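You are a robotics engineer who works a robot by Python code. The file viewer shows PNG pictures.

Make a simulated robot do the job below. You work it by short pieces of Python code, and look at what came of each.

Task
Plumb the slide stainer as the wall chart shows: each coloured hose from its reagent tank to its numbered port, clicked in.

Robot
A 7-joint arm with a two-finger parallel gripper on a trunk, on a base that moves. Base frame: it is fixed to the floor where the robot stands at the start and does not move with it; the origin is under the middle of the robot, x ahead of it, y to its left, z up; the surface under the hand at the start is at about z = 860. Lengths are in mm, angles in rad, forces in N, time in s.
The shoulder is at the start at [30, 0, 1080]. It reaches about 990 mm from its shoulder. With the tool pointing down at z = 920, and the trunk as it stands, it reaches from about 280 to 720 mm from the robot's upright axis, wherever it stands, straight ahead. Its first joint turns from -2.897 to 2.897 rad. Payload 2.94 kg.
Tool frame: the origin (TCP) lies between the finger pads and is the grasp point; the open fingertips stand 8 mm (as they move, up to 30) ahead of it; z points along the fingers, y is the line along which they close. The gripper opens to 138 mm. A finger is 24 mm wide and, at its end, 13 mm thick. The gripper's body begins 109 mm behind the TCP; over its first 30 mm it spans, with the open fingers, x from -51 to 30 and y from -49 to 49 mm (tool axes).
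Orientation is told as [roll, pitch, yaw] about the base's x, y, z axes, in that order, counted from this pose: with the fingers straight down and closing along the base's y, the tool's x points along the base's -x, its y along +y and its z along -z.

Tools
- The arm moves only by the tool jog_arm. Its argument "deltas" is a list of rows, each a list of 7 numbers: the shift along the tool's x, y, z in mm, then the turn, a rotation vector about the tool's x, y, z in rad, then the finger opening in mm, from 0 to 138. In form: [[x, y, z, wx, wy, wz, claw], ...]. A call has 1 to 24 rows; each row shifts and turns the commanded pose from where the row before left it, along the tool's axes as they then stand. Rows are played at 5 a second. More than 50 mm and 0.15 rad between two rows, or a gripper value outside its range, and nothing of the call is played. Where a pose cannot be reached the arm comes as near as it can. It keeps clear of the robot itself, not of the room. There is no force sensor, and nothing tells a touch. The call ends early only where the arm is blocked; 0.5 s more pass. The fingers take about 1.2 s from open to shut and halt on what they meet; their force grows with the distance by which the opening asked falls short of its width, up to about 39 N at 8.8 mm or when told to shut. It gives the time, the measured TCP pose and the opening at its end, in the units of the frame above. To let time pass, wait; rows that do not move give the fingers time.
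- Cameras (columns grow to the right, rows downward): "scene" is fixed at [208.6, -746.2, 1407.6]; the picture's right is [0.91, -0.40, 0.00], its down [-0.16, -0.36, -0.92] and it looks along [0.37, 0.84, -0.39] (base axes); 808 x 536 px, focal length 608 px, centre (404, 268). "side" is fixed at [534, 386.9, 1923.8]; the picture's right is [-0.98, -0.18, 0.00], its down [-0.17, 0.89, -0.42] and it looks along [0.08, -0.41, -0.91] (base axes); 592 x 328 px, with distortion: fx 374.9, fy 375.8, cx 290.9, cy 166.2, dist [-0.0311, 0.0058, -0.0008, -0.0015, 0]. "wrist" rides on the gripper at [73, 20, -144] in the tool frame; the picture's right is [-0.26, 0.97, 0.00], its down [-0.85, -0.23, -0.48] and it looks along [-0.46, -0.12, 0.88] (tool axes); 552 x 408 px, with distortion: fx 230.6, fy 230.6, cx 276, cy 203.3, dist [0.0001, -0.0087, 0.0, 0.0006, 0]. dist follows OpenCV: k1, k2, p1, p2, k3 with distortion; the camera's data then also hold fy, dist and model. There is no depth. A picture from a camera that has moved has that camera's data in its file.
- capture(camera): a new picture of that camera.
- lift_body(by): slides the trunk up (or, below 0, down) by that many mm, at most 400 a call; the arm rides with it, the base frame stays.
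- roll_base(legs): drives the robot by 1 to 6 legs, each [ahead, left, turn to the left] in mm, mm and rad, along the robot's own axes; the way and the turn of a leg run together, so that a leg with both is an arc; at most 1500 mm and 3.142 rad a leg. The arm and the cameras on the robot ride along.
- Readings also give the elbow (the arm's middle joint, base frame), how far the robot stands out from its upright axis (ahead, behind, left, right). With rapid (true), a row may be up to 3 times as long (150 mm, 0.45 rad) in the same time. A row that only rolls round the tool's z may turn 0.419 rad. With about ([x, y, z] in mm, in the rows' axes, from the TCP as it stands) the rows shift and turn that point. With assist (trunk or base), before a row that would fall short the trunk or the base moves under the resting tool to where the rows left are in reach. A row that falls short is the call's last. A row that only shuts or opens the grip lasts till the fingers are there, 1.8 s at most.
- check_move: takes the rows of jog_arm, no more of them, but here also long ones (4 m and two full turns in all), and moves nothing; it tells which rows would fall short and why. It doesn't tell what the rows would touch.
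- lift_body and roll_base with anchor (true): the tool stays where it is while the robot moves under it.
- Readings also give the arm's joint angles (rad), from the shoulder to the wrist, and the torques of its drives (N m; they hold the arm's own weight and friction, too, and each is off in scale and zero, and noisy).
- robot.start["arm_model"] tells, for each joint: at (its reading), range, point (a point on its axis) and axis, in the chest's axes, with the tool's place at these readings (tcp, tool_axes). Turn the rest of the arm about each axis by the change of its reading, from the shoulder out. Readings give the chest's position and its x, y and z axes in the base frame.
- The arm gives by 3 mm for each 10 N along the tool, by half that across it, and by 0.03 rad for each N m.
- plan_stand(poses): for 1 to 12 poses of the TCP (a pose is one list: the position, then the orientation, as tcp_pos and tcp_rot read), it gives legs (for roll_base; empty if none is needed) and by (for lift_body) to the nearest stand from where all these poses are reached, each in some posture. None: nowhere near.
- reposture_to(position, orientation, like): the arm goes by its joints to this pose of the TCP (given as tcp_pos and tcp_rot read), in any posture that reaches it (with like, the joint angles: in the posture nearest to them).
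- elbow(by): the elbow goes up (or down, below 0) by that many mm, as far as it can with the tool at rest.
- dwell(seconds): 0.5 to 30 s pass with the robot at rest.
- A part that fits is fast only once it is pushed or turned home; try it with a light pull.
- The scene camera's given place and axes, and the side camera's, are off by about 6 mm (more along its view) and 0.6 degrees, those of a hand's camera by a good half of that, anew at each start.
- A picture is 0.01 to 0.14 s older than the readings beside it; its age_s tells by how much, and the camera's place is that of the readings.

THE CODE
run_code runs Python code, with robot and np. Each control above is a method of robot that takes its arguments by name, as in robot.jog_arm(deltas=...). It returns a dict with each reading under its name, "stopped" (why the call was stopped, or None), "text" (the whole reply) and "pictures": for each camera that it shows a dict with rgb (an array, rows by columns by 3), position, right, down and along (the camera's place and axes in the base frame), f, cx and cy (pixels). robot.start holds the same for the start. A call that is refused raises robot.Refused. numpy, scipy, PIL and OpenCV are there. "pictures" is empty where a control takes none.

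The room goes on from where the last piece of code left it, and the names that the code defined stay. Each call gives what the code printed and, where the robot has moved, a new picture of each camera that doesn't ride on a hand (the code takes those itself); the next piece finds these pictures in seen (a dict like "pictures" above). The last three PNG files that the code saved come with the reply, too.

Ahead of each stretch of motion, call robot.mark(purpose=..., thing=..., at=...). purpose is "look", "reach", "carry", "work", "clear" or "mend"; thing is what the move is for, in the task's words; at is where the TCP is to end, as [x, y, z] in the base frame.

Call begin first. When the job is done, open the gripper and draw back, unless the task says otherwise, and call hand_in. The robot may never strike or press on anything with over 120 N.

Request:
begin()

```text
The code runs in /workdir/runs/start0.
time: 0.0
tcp_pos: [433.3, -13.7, 1220.1]
tcp_rot: [0.0, -0.001, 0.0]
finger_gap: 137.8
joint angles: [-0.103, 0.059, -0.148, 1.452, 0.009, 1.63, -0.045]
joint torques: [0.23, -9.87, 0.01, -8.7, 0.04, 0.02, -0.02]
elbow: [86.7, 3.8, 1436.5]
trunk travel left (down, up): [-300.0, 154.0]
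robot x, y, heading: [2.1, -2.0, 0.006]
stands out: [483.0, 283.0, 283.0, 283.0]
chest position: [-0.0, -1.3, 1079.4]
chest axes: [[1.0, 0.0, 0.0], [0.0, 1.0, 0.0], [0.0, 0.0, 1.0]]
at 0 s; pictures: scene, side
```

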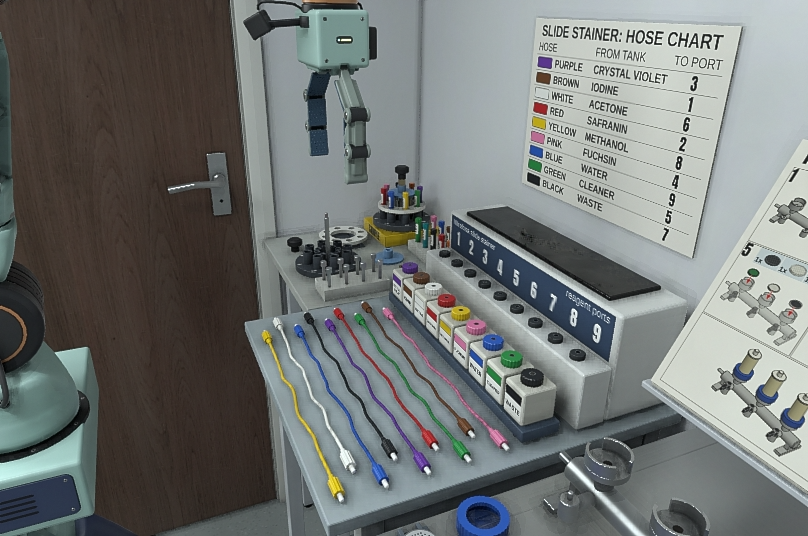

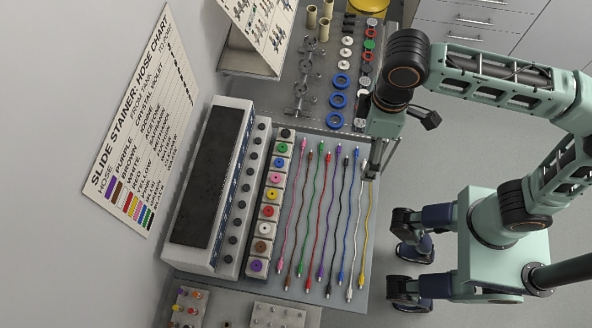

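```python
import numpy as np, cv2, json
from PIL import Image
print(robot.start.keys())
for k,v in robot.start.items():
    if k not in('pictures',): print(k, v)
P=robot.start['pictures']
for k,v in P.items():
    print(k,{a:b for a,b in v.items() if a!='rgb'})
r=robot.capture(camera='wrist')
print(r['text'])
w=r['pictures']['wrist']
print({a:b for a,b in w.items() if a!='rgb'})
def save(img,name,s=2,crop=None):
    if crop: img=img[crop[1]:crop[3],crop[0]:crop[2]]
    Image.fromarray(cv2.resize(img,None,fx=s,fy=s,interpolation=cv2.INTER_CUBIC)).save(name)
save(w['rgb'],'w.png',2)
save(P['scene']['rgb'],'s.png',3,(230,190,700,536))
save(P['side']['rgb'],'d.png',4,(150,80,420,328))
```

```text
dict_keys(['stopped', 'text', 'time', 'tcp_pos', 'tcp_rot', 'finger_gap', 'joint angles', 'joint torques', 'elbow', 'trunk travel left (down, up)', 'robot x, y, heading', 'stands out', 'chest position', 'chest axes', 'pictures', 'arm_model'])
stopped None
text time: 0.0
tcp_pos: [433.3, -13.7, 1220.1]
tcp_rot: [0.0, -0.001, 0.0]
finger_gap: 137.8
joint angles: [-0.103, 0.059, -0.148, 1.452, 0.009, 1.63, -0.045]
joint torques: [0.23, -9.87, 0.01, -8.7, 0.04, 0.02, -0.02]
elbow: [86.7, 3.8, 1436.5]
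trunk travel left (down, up): [-300.0, 154.0]
robot x, y, heading: [2.1, -2.0, 0.006]
stands out: [483.0, 283.0, 283.0, 283.0]
chest position: [-0.0, -1.3, 1079.4]
chest axes: [[1.0, 0.0, 0.0], [0.0, 1.0, 0.0], [0.0, 0.0, 1.0]]
time 0.0
tcp_pos [433.3, -13.7, 1220.1]
tcp_rot [0.0, -0.001, 0.0]
finger_gap 137.8
joint angles [-0.103, 0.059, -0.148, 1.452, 0.009, 1.63, -0.045]
joint torques [0.23, -9.87, 0.01, -8.7, 0.04, 0.02, -0.02]
elbow [86.7, 3.8, 1436.5]
trunk travel left (down, up) [-300.0, 154.0]
robot x, y, heading [2.1, -2.0, 0.006]
stands out [483.0, 283.0, 283.0, 283.0]
chest position [-0.0, -1.3, 1079.4]
chest axes [[1.0, 0.0, 0.0], [0.0, 1.0, 0.0], [0.0, 0.0, 1.0]]
arm_model {'at': [-0.10315, 0.05882, -0.14923, 1.45246, 0.00873, 1.63084, -0.04538], 'range': [[-2.86234, 2.86234], [-1.46608, 2.05949], [-2.56563, 2.56563], [0.03491, 2.56563], [-2.86234, 2.86234], [-2.00713, 2.00713], [-3.00197, 3.00197]], 'point': [[30.0, 0.0, -140.0], [30.0, 0.0, 0.0], [36.3, 0.7, 107.8], [85.2, 0.6, 357.4], [194.8, -4.1, 398.2], [432.2, -14.8, 412.5], [432.2, -14.8, 342.5]], 'axis': [[0.0, 0.0, -1.0], [-0.1029, 0.9947, 0.0], [0.0586, 0.0061, 0.9983], [0.0458, 0.9989, -0.0087], [0.9972, -0.0452, 0.06], [0.0453, 0.999, 0.0], [0.0, 0.0, -1.0]], 'slides': [False, False, False, False, False, False, False], 'tcp': [432.2, -14.8, 140.5], 'tool_axes': [[-1.0, 0.0, 0.0], [0.0, 1.0, 0.0], [0.0, 0.0, -1.0]]}
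scene {'position': array([ 208.6, -746.2, 1407.6]), 'right': array([ 0.9148, -0.4038,  0.    ]), 'down': array([-0.1593, -0.361 , -0.9189]), 'along': array([ 0.3711,  0.8406, -0.3946]), 'f': 607.8, 'cx': 404.0, 'cy': 268.0, 'age_s': 0.089}
wrist {'position': array([ 360.7,    4.9, 1365.1]), 'right': array([0.2629, 0.9649, 0.0012]), 'down': array([ 0.8476, -0.2315,  0.4775]), 'along': array([ 0.461 , -0.1244, -0.8786]), 'f': 230.6, 'cx': 276.0, 'cy': 203.3, 'fy': 230.6, 'dist': array([ 0.0001, -0.0087,  0.    ,  0.0006,  0.    ]), 'model': 'radial', 'age_s': 0.095}
side {'position': array([ 534. ,  386.9, 1923.8]), 'right': array([-0.9834, -0.1816,  0.    ]), 'down': array([-0.165 ,  0.8938, -0.4171]), 'along': array([ 0.0757, -0.4102, -0.9089]), 'f': 374.9, 'cx': 290.9, 'cy': 166.2, 'fy': 375.8, 'dist': array([-0.0311,  0.0058, -0.0008, -0.0015,  0.    ]), 'model': 'radial', 'age_s': 0.103}
taken
{'position': array([ 360.7,    4.9, 1365.1]), 'right': array([0.2629, 0.9649, 0.0012]), 'down': array([ 0.8476, -0.2315,  0.4775]), 'along': array([ 0.461 , -0.1244, -0.8786]), 'f': 230.6, 'cx': 276.0, 'cy': 203.3, 'fy': 230.6, 'dist': array([ 0.0001, -0.0087,  0.    ,  0.0006,  0.    ]), 'model': 'radial', 'age_s': 0.095}
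at 0 s; pictures: w.png, s.png, d.png
```

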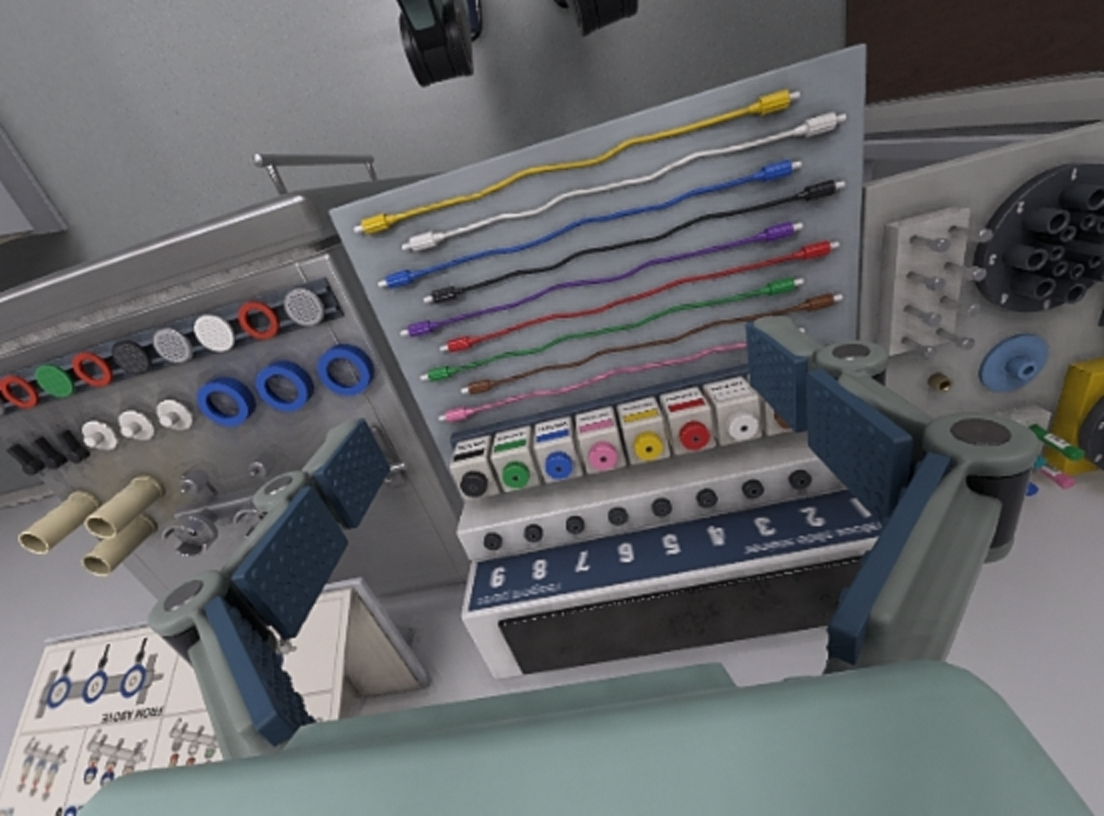

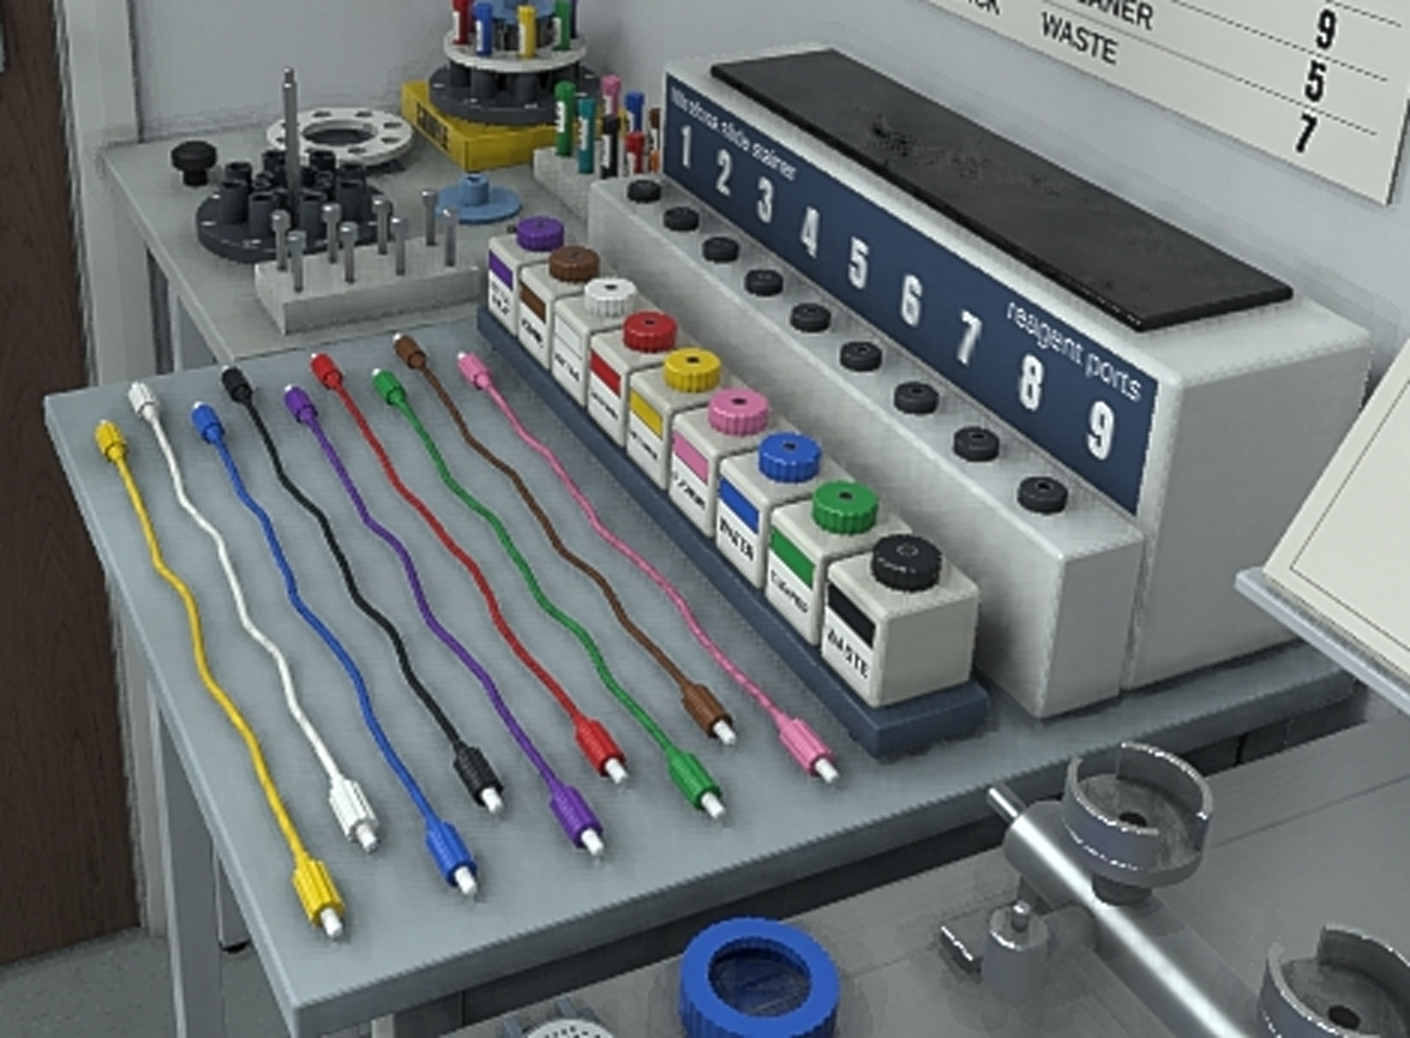

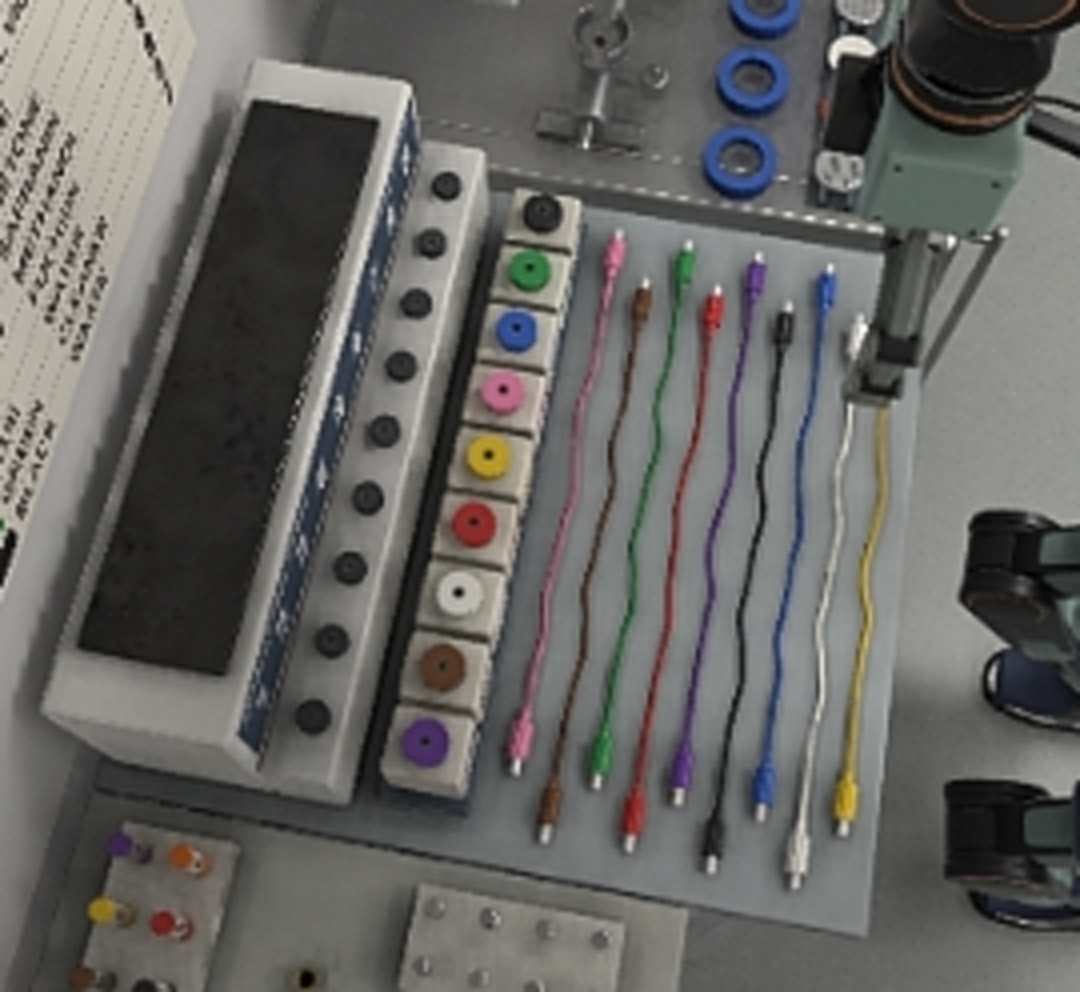

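```python
save(P['scene']['rgb'],'s.png',5,(515,5,755,265))
save(P['scene']['rgb'],'s2.png',7,(380,230,620,440))
save(w['rgb'],'w.png',5,(160,20,440,310))
```

```text
at 0 s; pictures: s.png, s2.png, w.png
```

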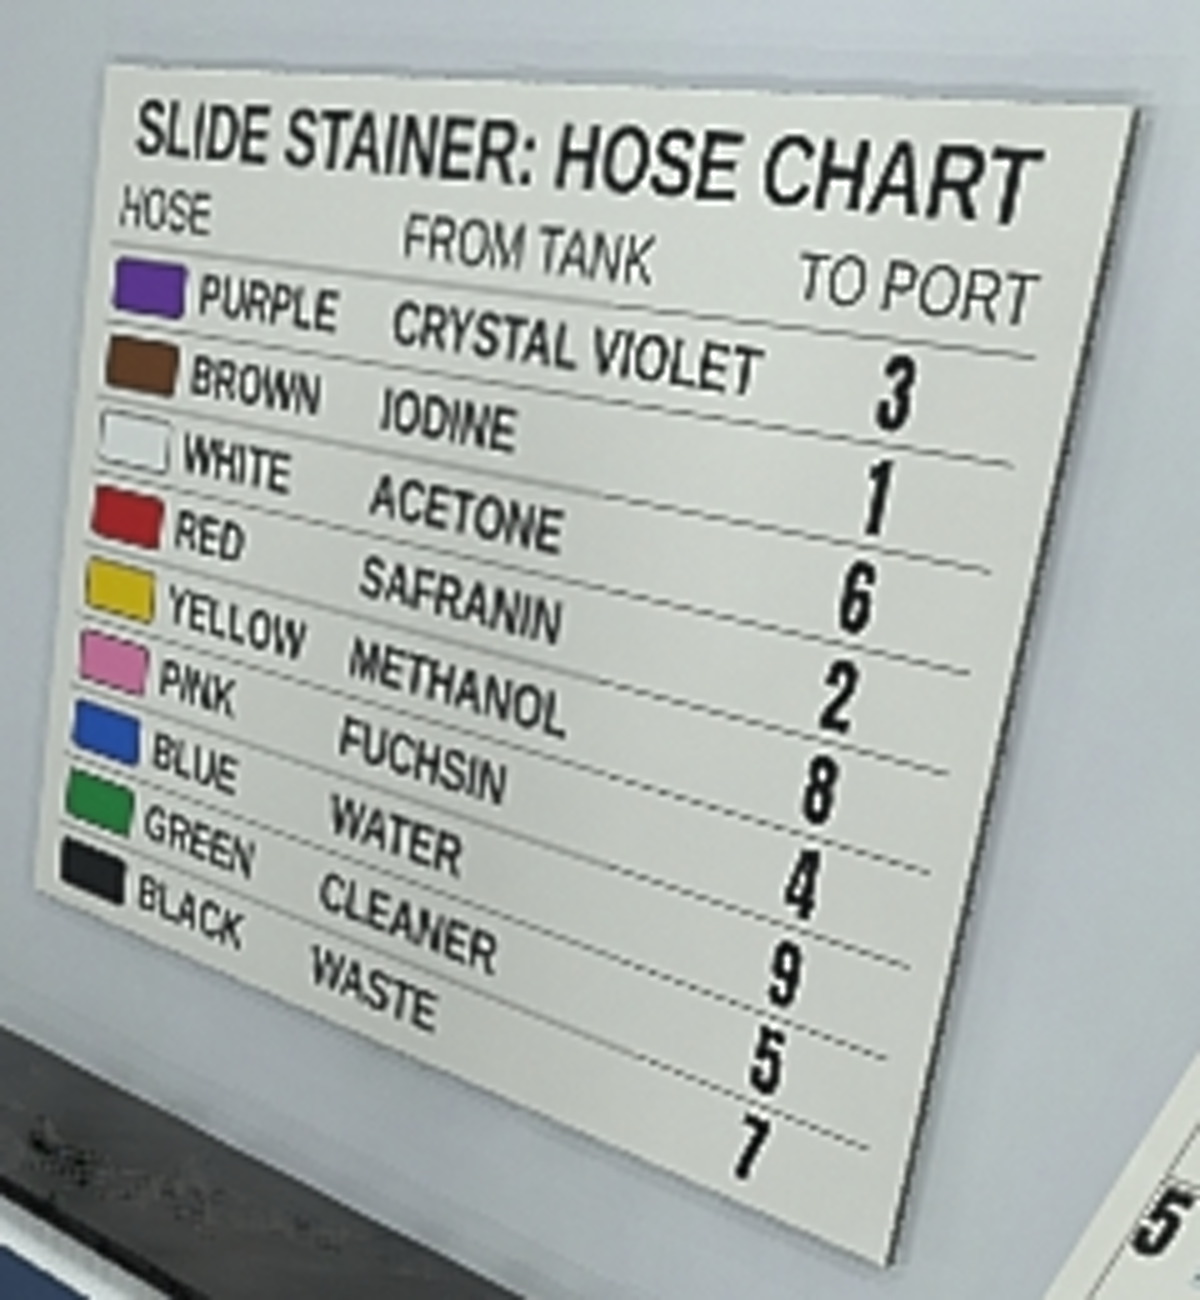

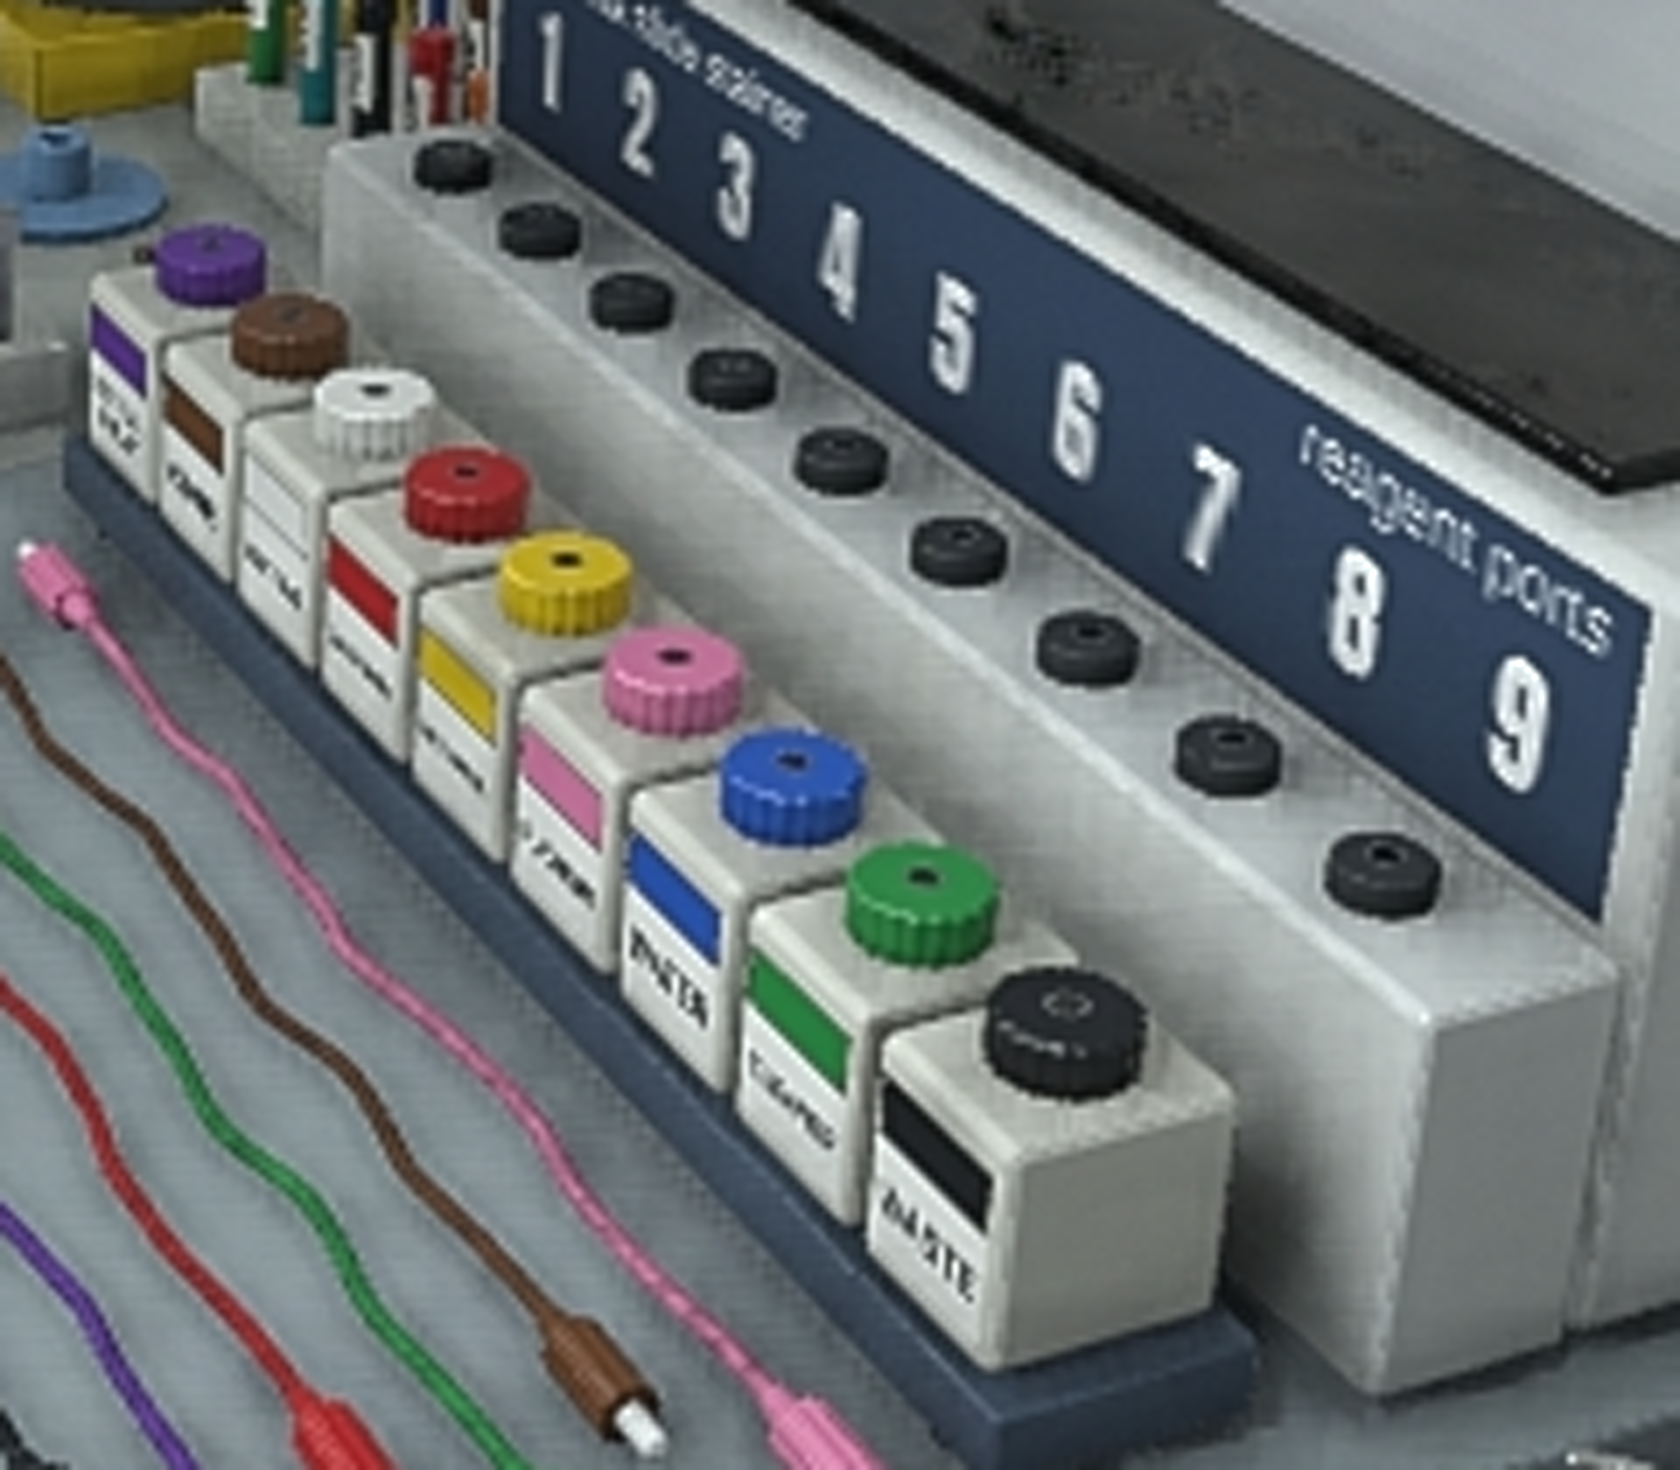

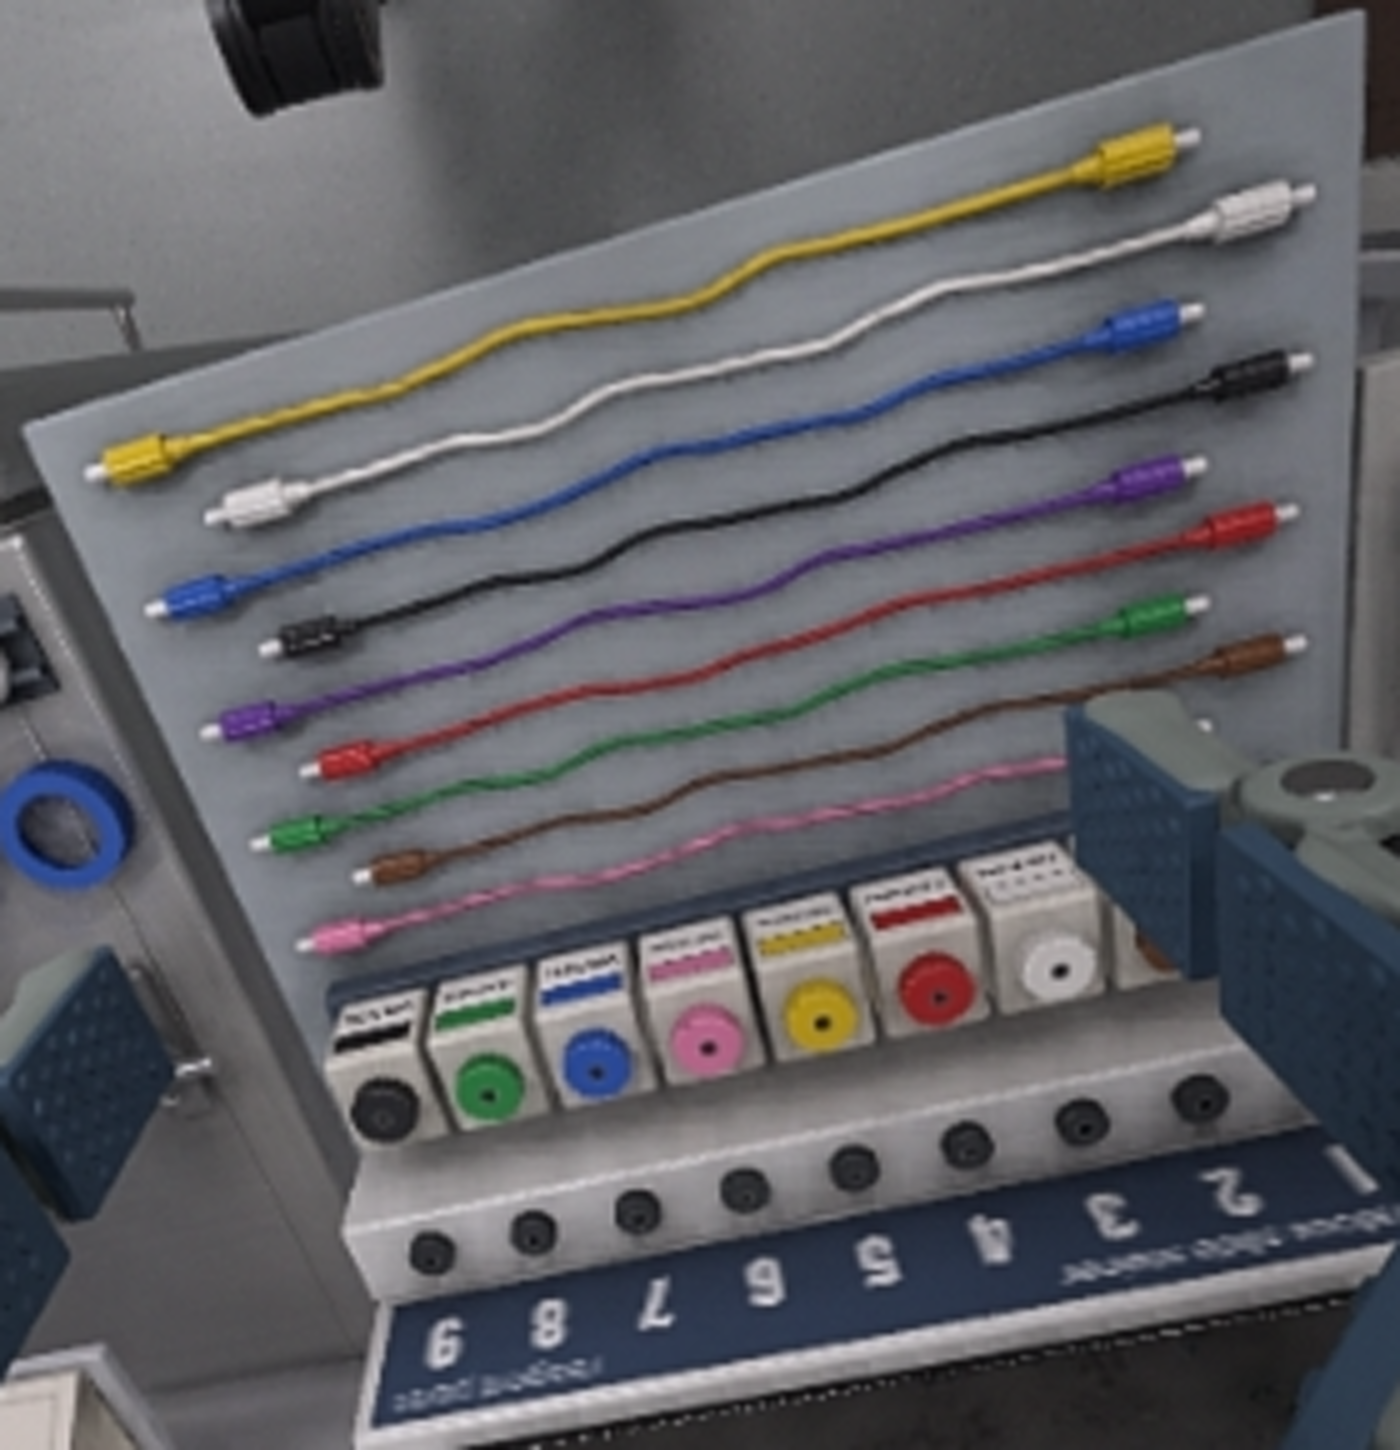

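```python
from scipy.spatial.transform import Rotation as Rot
from scipy.optimize import least_squares
def camR(c):
    M=np.array([c['right'],c['down'],c['along']]).T
    u,s,vt=np.linalg.svd(M); return u@vt
def Kd(c):
    K=np.array([[c['f'],0,c['cx']],[0,c.get('fy',c['f']),c['cy']],[0,0,1.]])
    return K,np.array(c.get('dist',np.zeros(5)),float)
def proj(c,X):
    X=np.atleast_2d(np.array(X,float)); K,d=Kd(c)
    Xc=(X-c['position'])@camR(c)
    x=Xc[:,0]/Xc[:,2]; y=Xc[:,1]/Xc[:,2]; r2=x*x+y*y
    k=1+d[0]*r2+d[1]*r2**2+d[4]*r2**3
    xd=x*k+2*d[2]*x*y+d[3]*(r2+2*x*x); yd=y*k+d[2]*(r2+2*y*y)+2*d[3]*x*y
    return np.c_[K[0,0]*xd+K[0,2],K[1,1]*yd+K[1,2]]
def ray(c,uv):
    K,d=Kd(c); p=cv2.undistortPoints(np.array(uv,float).reshape(-1,1,2),K,d).reshape(-1,2)
    v=np.c_[p,np.ones(len(p))]@camR(c).T
    return v/np.linalg.norm(v,axis=1)[:,None]
def onz(c,uv,z):
    v=ray(c,uv); t=(z-c['position'][2])/v[:,2]; return c['position']+v*t[:,None]
def tri(obs):
    A=np.zeros((3,3));b=np.zeros(3)
    for c,uv in obs:
        v=ray(c,uv)[0]; M=np.eye(3)-np.outer(v,v); A+=M;b+=M@c['position']
    return np.linalg.solve(A,b)
def uncrop(p,s,o): return (np.array(p,float)+0.5)/s-0.5+np.array(o)
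S0,D0,W0=P['scene'],P['side'],w
cols=['purple','brown','white','red','yellow','pink','blue','green','black']
# tank holes
ts=[(212,240),(291,313),(375,389),(466,470),(566,559),(674,656),(793,761),(923,877),(1067,1003)]
td=[(425,741),(442,666),(458,592),(473,522),(488,455),(503,389),(517,328),(529,268),(542,211)]
tw=[None,None,(1060,970),(939,996),(822,1022),(708,1047),(596,1072),(488,1095),(383,1118)]
ps=[(455,150),(541,215),(632,284),(734,361),(842,442),(960,532),(1089,629),(1230,735),(1385,851)]
pd=[(312,716),(331,640),(349,567),(367,497),(384,430),(400,365),(416,302),(431,242),(446,184)]
pw=[None,(1205,1102),(1086,1126),(970,1149),(856,1172),(745,1194),(637,1216),(533,1237),(431,1257)]
OBS={}
for n,a,b,c in [('t',ts,td,tw),('p',ps,pd,pw)]:
  for i in range(9):
    o=[('scene',uncrop(a[i],7,(380,230))),('side',uncrop(b[i],4,(150,80)))]
    if c[i]: o.append(('wrist',uncrop(c[i],5,(160,20))))
    OBS[n+str(i+1)]=o
hose=['yellow','white','blue','black','purple','red','green','brown','pink']
# tips
Rs=[(337,932),(370,843),(469,889),(495,806),(596,849),(620,776),(716,811),(727,738),(830,777)]
Rd=[None,(861,316),(830,265),(788,301),(759,253),(717,285),(689,240),(646,279),(620,230)]
Rw=[(86,474),(205,518),(146,611),(260,650),(201,733),(300,772),(251,845),(354,877),(297,946)]
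Ls=[(103,421),(138,382),(199,403),(228,366),(291,385),(315,353),(378,369),(398,335),(461,352)]
Ld=[(843,834),(795,888),(760,820),(710,871),(678,804),(629,850),(596,787),(544,841),(515,774)]
Lw=[(1199,134),(1315,190),(1204,311),(1311,359),(1207,463),(1298,511),(1209,602),(1306,642),None]
for n,a,b,c in [('R',Rs,Rd,Rw),('L',Ls,Ld,Lw)]:
  for i in range(9):
    o=[('scene',uncrop(a[i],3,(230,190)))]
    if b[i]: o.append(('side',uncrop(b[i],4,(150,80))))
    if c[i]: o.append(('wrist',uncrop(c[i],5,(160,20))))
    OBS[n+hose[i]]=o
C0={'scene':S0,'side':D0,'wrist':W0}
def adj(c,p):
    c=dict(c); R=Rot.from_rotvec(p[3:6]).as_matrix()@camR(c)
    c['position']=c['position']+p[:3]; c['right'],c['down'],c['along']=R.T; return c
keys=list(OBS)
X0=np.array([tri([(C0[n],uv) for n,uv in OBS[k]]) for k in keys])
def res(x):
    cs={n:adj(C0[n],x[6*i:6*i+6]) for i,n in enumerate(C0)}
    X=x[18:].reshape(-1,3); r=[]
    for n in cs:
        idx=[(j,uv) for j,k in enumerate(keys) for m,uv in OBS[k] if m==n]
        r+=list(((proj(cs[n],X[[j for j,_ in idx]])-np.array([u for _,u in idx]))/0.4).ravel())
    for i,s in enumerate([1,1,.55]):
        r+=list(x[6*i:6*i+3]/(4*s))+list(x[6*i+3:6*i+6]/(0.007*s))
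    return np.array(r)
sol=least_squares(res,np.r_[np.zeros(18),X0.ravel()],x_scale='jac')
np.set_printoptions(precision=3,suppress=True,linewidth=160)
print(sol.x[:18].reshape(3,6),np.sqrt(np.mean(sol.fun**2)))
XX=dict(zip(keys,sol.x[18:].reshape(-1,3)))
for k,x0 in zip(keys,X0): print(k,XX[k].round(1),x0.round(1))
CC={n:adj(C0[n],sol.x[6*i:6*i+6]) for i,n in enumerate(C0)}
```

```text
[[ 5.38   5.752 -5.288 -0.004 -0.001  0.003]
 [ 0.442  0.681  8.654 -0.006  0.001 -0.003]
 [-1.761 -1.946 -1.018 -0.003  0.002 -0.003]] 0.43029035922440284
t1 [652.7 229.5 949.8] [653.4 236.1 953. ]
t2 [652.7 179.5 948.4] [653.7 186.6 950.9]
t3 [652.6 128.9 948.4] [654.  135.  950.2]
t4 [652.4  78.7 948.2] [654.2  84.9 949.3]
t5 [652.5  28.5 947.8] [654.5  34.9 948.4]
t6 [652.2 -22.1 947.7] [654.4 -15.7 947.9]
t7 [652.2 -72.4 947.5] [654.6 -65.8 946.9]
t8 [ 652.4 -122.5  947. ] [ 655.2 -116.   945.7]
t9 [ 652.4 -172.6  946.9] [ 655.3 -166.1  944.9]
p1 [725.9 229.3 964.5] [726.4 235.7 967.7]
p2 [725.9 179.4 964.2] [726.9 185.1 966.7]
p3 [725.7 129.3 964.2] [727.1 135.2 966.1]
p4 [725.9  79.  963.5] [727.5  85.1 964.8]
p5 [725.7  28.6 963.5] [727.7  35.  964.1]
p6 [725.7 -21.8 963.2] [728.  -15.4 963.1]
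p7 [725.5 -72.4 963.3] [728.1 -66.  962.6]
p8 [ 725.6 -122.5  963.1] [ 728.5 -116.2  961.8]
p9 [ 725.4 -172.7  963.1] [ 728.5 -166.6  961.2]
Ryellow [ 367.9 -210.1  866.9] [ 368.2 -206.2  866. ]
Rwhite [ 395.9 -169.4  868. ] [ 397.5 -163.   864.5]
Rblue [ 424.1 -209.9  867.6] [ 426.3 -203.8  863.7]
Rblack [ 452.7 -169.7  868.2] [ 455.2 -163.7  865.2]
Rpurple [ 481.  -210.   867.8] [ 483.8 -203.9  864. ]
Rred [ 510.1 -174.   868.3] [ 513.  -167.9  865.2]
Rgreen [ 537.9 -210.3  868.3] [ 541.2 -204.4  864.8]
Rbrown [ 566.6 -169.4  867.5] [ 570.  -163.3  864.7]
Rpink [ 594.9 -210.2  867.4] [ 598.5 -204.3  864. ]
Lyellow [368.  227.2 870.7] [369.2 232.8 872.6]
Lwhite [397.  267.5 870.9] [398.  272.9 873.4]
Lblue [426.1 227.7 870. ] [427.1 233.5 872.1]
Lblack [454.4 267.  870.5] [455.5 272.5 873.1]
Lpurple [482.9 227.4 870.4] [484.  233.1 872.6]
Lred [510.8 263.1 870.2] [511.8 268.7 873. ]
Lgreen [539.9 226.8 870.3] [541.  232.4 872.7]
Lbrown [568.5 267.7 869.5] [569.5 273.2 872.4]
Lpink [596.4 227.4 870.1] [597.2 234.4 872.6]
at 0 s; pictures: none, as the robot has not moved
```

```python
save(w['rgb'],'w.png',20,(365,35,430,80))
save(P['scene']['rgb'],'s.png',12,(315,420,450,510))
def R_of(rpy): return Rot.from_euler('xyz',rpy).as_matrix()@np.diag([-1.,1,-1])
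def rpy_of(R): return Rot.from_matrix(R@np.diag([-1.,1,-1])).as_euler('xyz')
def frame(tip,up,a=np.pi/4):
    # tip: plug direction, up: side of the plug the hand is on; a: angle between tool z and plug axis
    tip=np.array(tip,float);tip/=np.linalg.norm(tip);up=np.array(up,float);up-=tip*(up@tip);up/=np.linalg.norm(up)
    z=np.cos(a)*tip-np.sin(a)*up; x=np.sin(a)*tip+np.cos(a)*up
    return np.array([x,np.cross(z,x),z]).T
def row(p0,R0,p1,R1,g): return list(R0.T@(p1-p0))+list(Rot.from_matrix(R0.T@R1).as_rotvec())+[g]
p0=np.array(robot.start['tcp_pos']);R0=R_of(robot.start['tcp_rot'])
Rr=frame([0,-1,0],[0,0,1]);Rl=frame([0,1,0],[0,0,1]);Ri=frame([0,0,-1],[-1,0,0])
def chk(seq):
    rows=[];p,R=p0,R0
    for q,Q in seq:
        q=np.array(q,float);rows.append(row(p,R,q,Q,30));p,R=q,Q
    print(robot.check_move(deltas=rows)['text'])
chk([([595,-165,890],Rr),([595,-100,1050],Rr),([630,-22,1000],Ri),([595,180,1050],Rl),([595,180,890],Rl),([595,180,1050],Rl),([705,79,1010],Ri)])
chk([([368,-165,890],Rr),([368,-100,1050],Rr),([630,29,1000],Ri),([368,180,1050],Rl),([368,180,890],Rl),([368,180,1050],Rl),([705,-122,1010],Ri)])
```

```text
every row is in reach
every row is in reach
at 0 s; pictures: scene, side, w.png, s.png
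```

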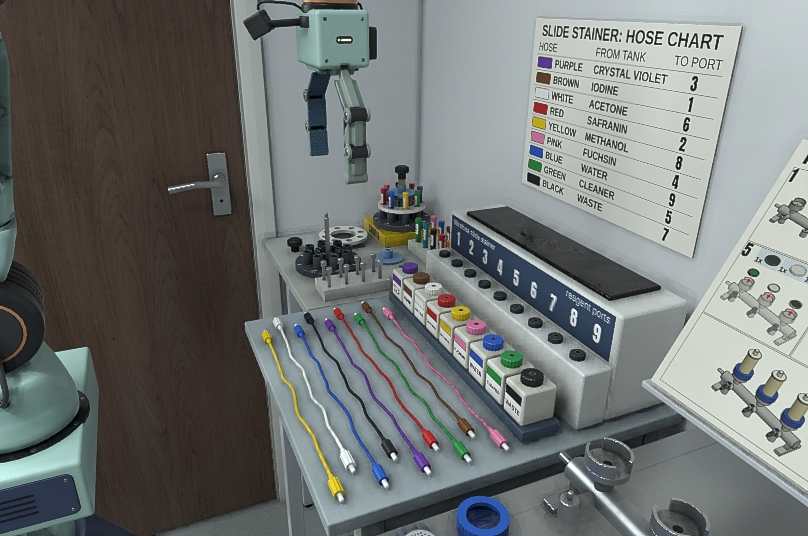

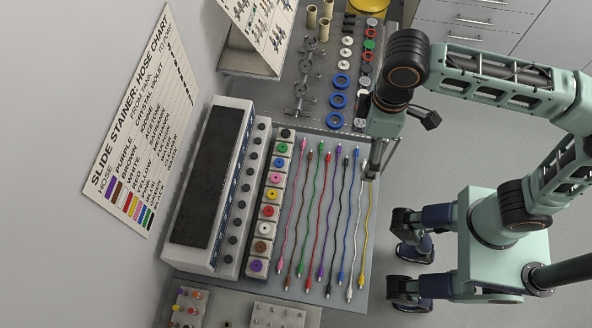

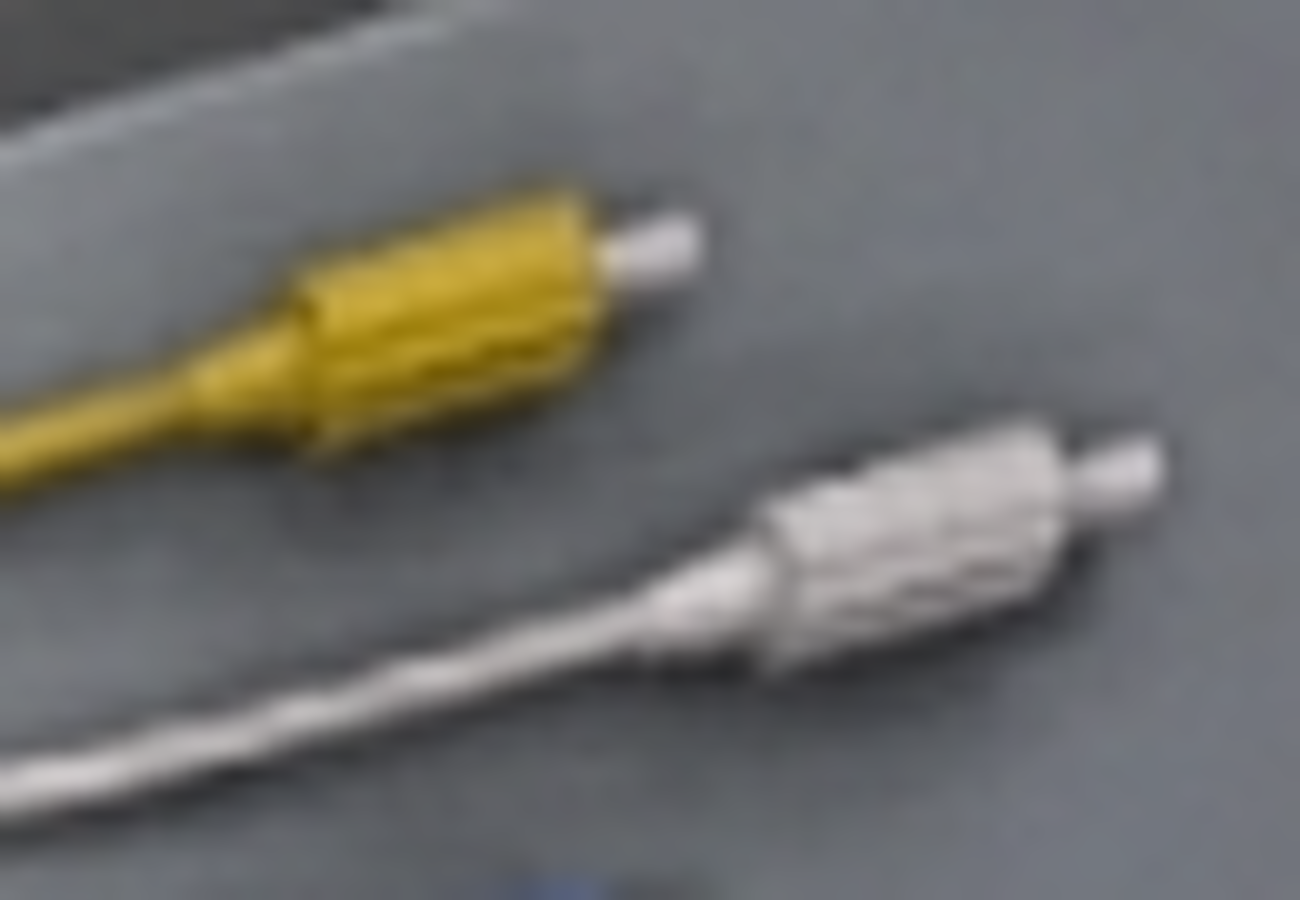

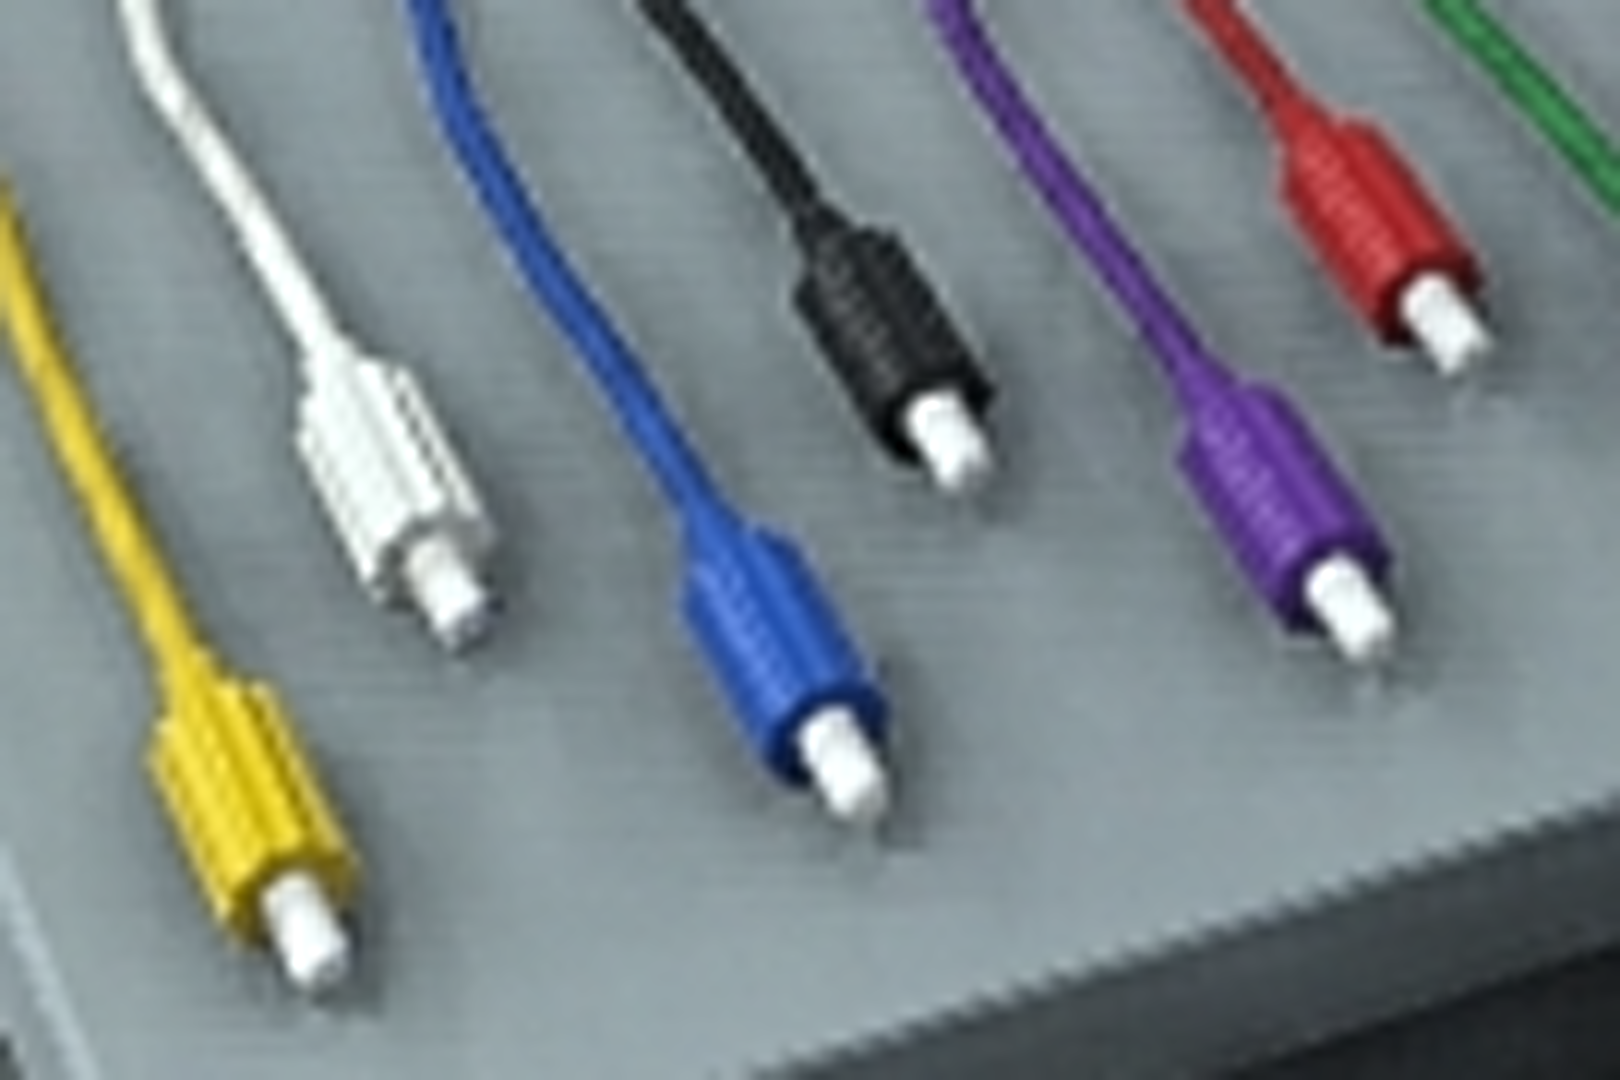

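```python
cw,cs,cd=CC['wrist'],CC['scene'],CC['side']
for nm,p in dict(tip=(703,238),front=(598,265),back=(300,355),cone=(185,392),e1=(440,228),e2=(475,398),s1=(650,218),s2=(660,285)).items():
    print(nm,onz(cw,uncrop(p,20,(365,35)),870.5))
# rack & machine corners
def T(ps=None,pd=None,pw=None):
    o=[]
    if ps is not None:o.append((cs,ps))
    if pd is not None:o.append((cd,pd))
    if pw is not None:o.append((cw,pw))
    return tri(o).round(1)
us=lambda p:uncrop(p,3,(230,190)); ud=lambda p:uncrop(p,4,(150,80)); uw=lambda p:uncrop(p,5,(160,20)); us7=lambda p:uncrop(p,7,(380,230))
print('table near L',T(us((44,397)),ud((866,935)),uw((1364,10))))
print('table near R',T(us((297,1008)),None,uw((22,428))))
print('rack front R top',T(us7((985,1430)),None,uw((328,985))))
print('ledge front R',T(us7((1425,1020)),ud((484,150)),uw((343,1228))))
print('ledge front L',T(us7((328,152)),ud((334,792))))
print('machine top front R',T(us((1170,378)),ud((408,82)),uw((355,1448))))
print('machine top front L',T(us((668,62)),ud((235,738))))
print('tank9 front R top',T(us7((1005,1165)),ud((578,203)),uw((330,1062))))
print('chart', T(uncrop((107,67),5,(515,5)),(167,2)) )
save(P['scene']['rgb'],'s.png',5,(230,0,400,200))
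save(P['side']['rgb'],'d.png',6,(340,10,470,190))
```

```text
tip [[368.265 227.593 870.5  ]]
front [[367.916 218.449 870.5  ]]
back [[367.922 192.254 870.5  ]]
cone [[368.088 182.042 870.5  ]]
e1 [[361.41  204.937 870.5  ]]
e2 [[375.398 207.32  870.5  ]]
s1 [[365.503 223.066 870.5  ]]
s2 [[370.903 223.765 870.5  ]]
table near L [344.6 288.5 861.5]
table near R [ 344.5 -231.1  857.2]
rack front R top [ 619.4 -201.3  875.5]
ledge front R [ 704.9 -212.1  953.3]
ledge front L [704.8 270.5 951.7]
machine top front R [ 756.1 -210.2 1032.6]
machine top front L [ 755.2  260.7 1033.5]
tank9 front R top [ 627.3 -192.6  930. ]
chart [ 773.9  -31.  1443.8]
at 0 s; pictures: s.png, d.png
```

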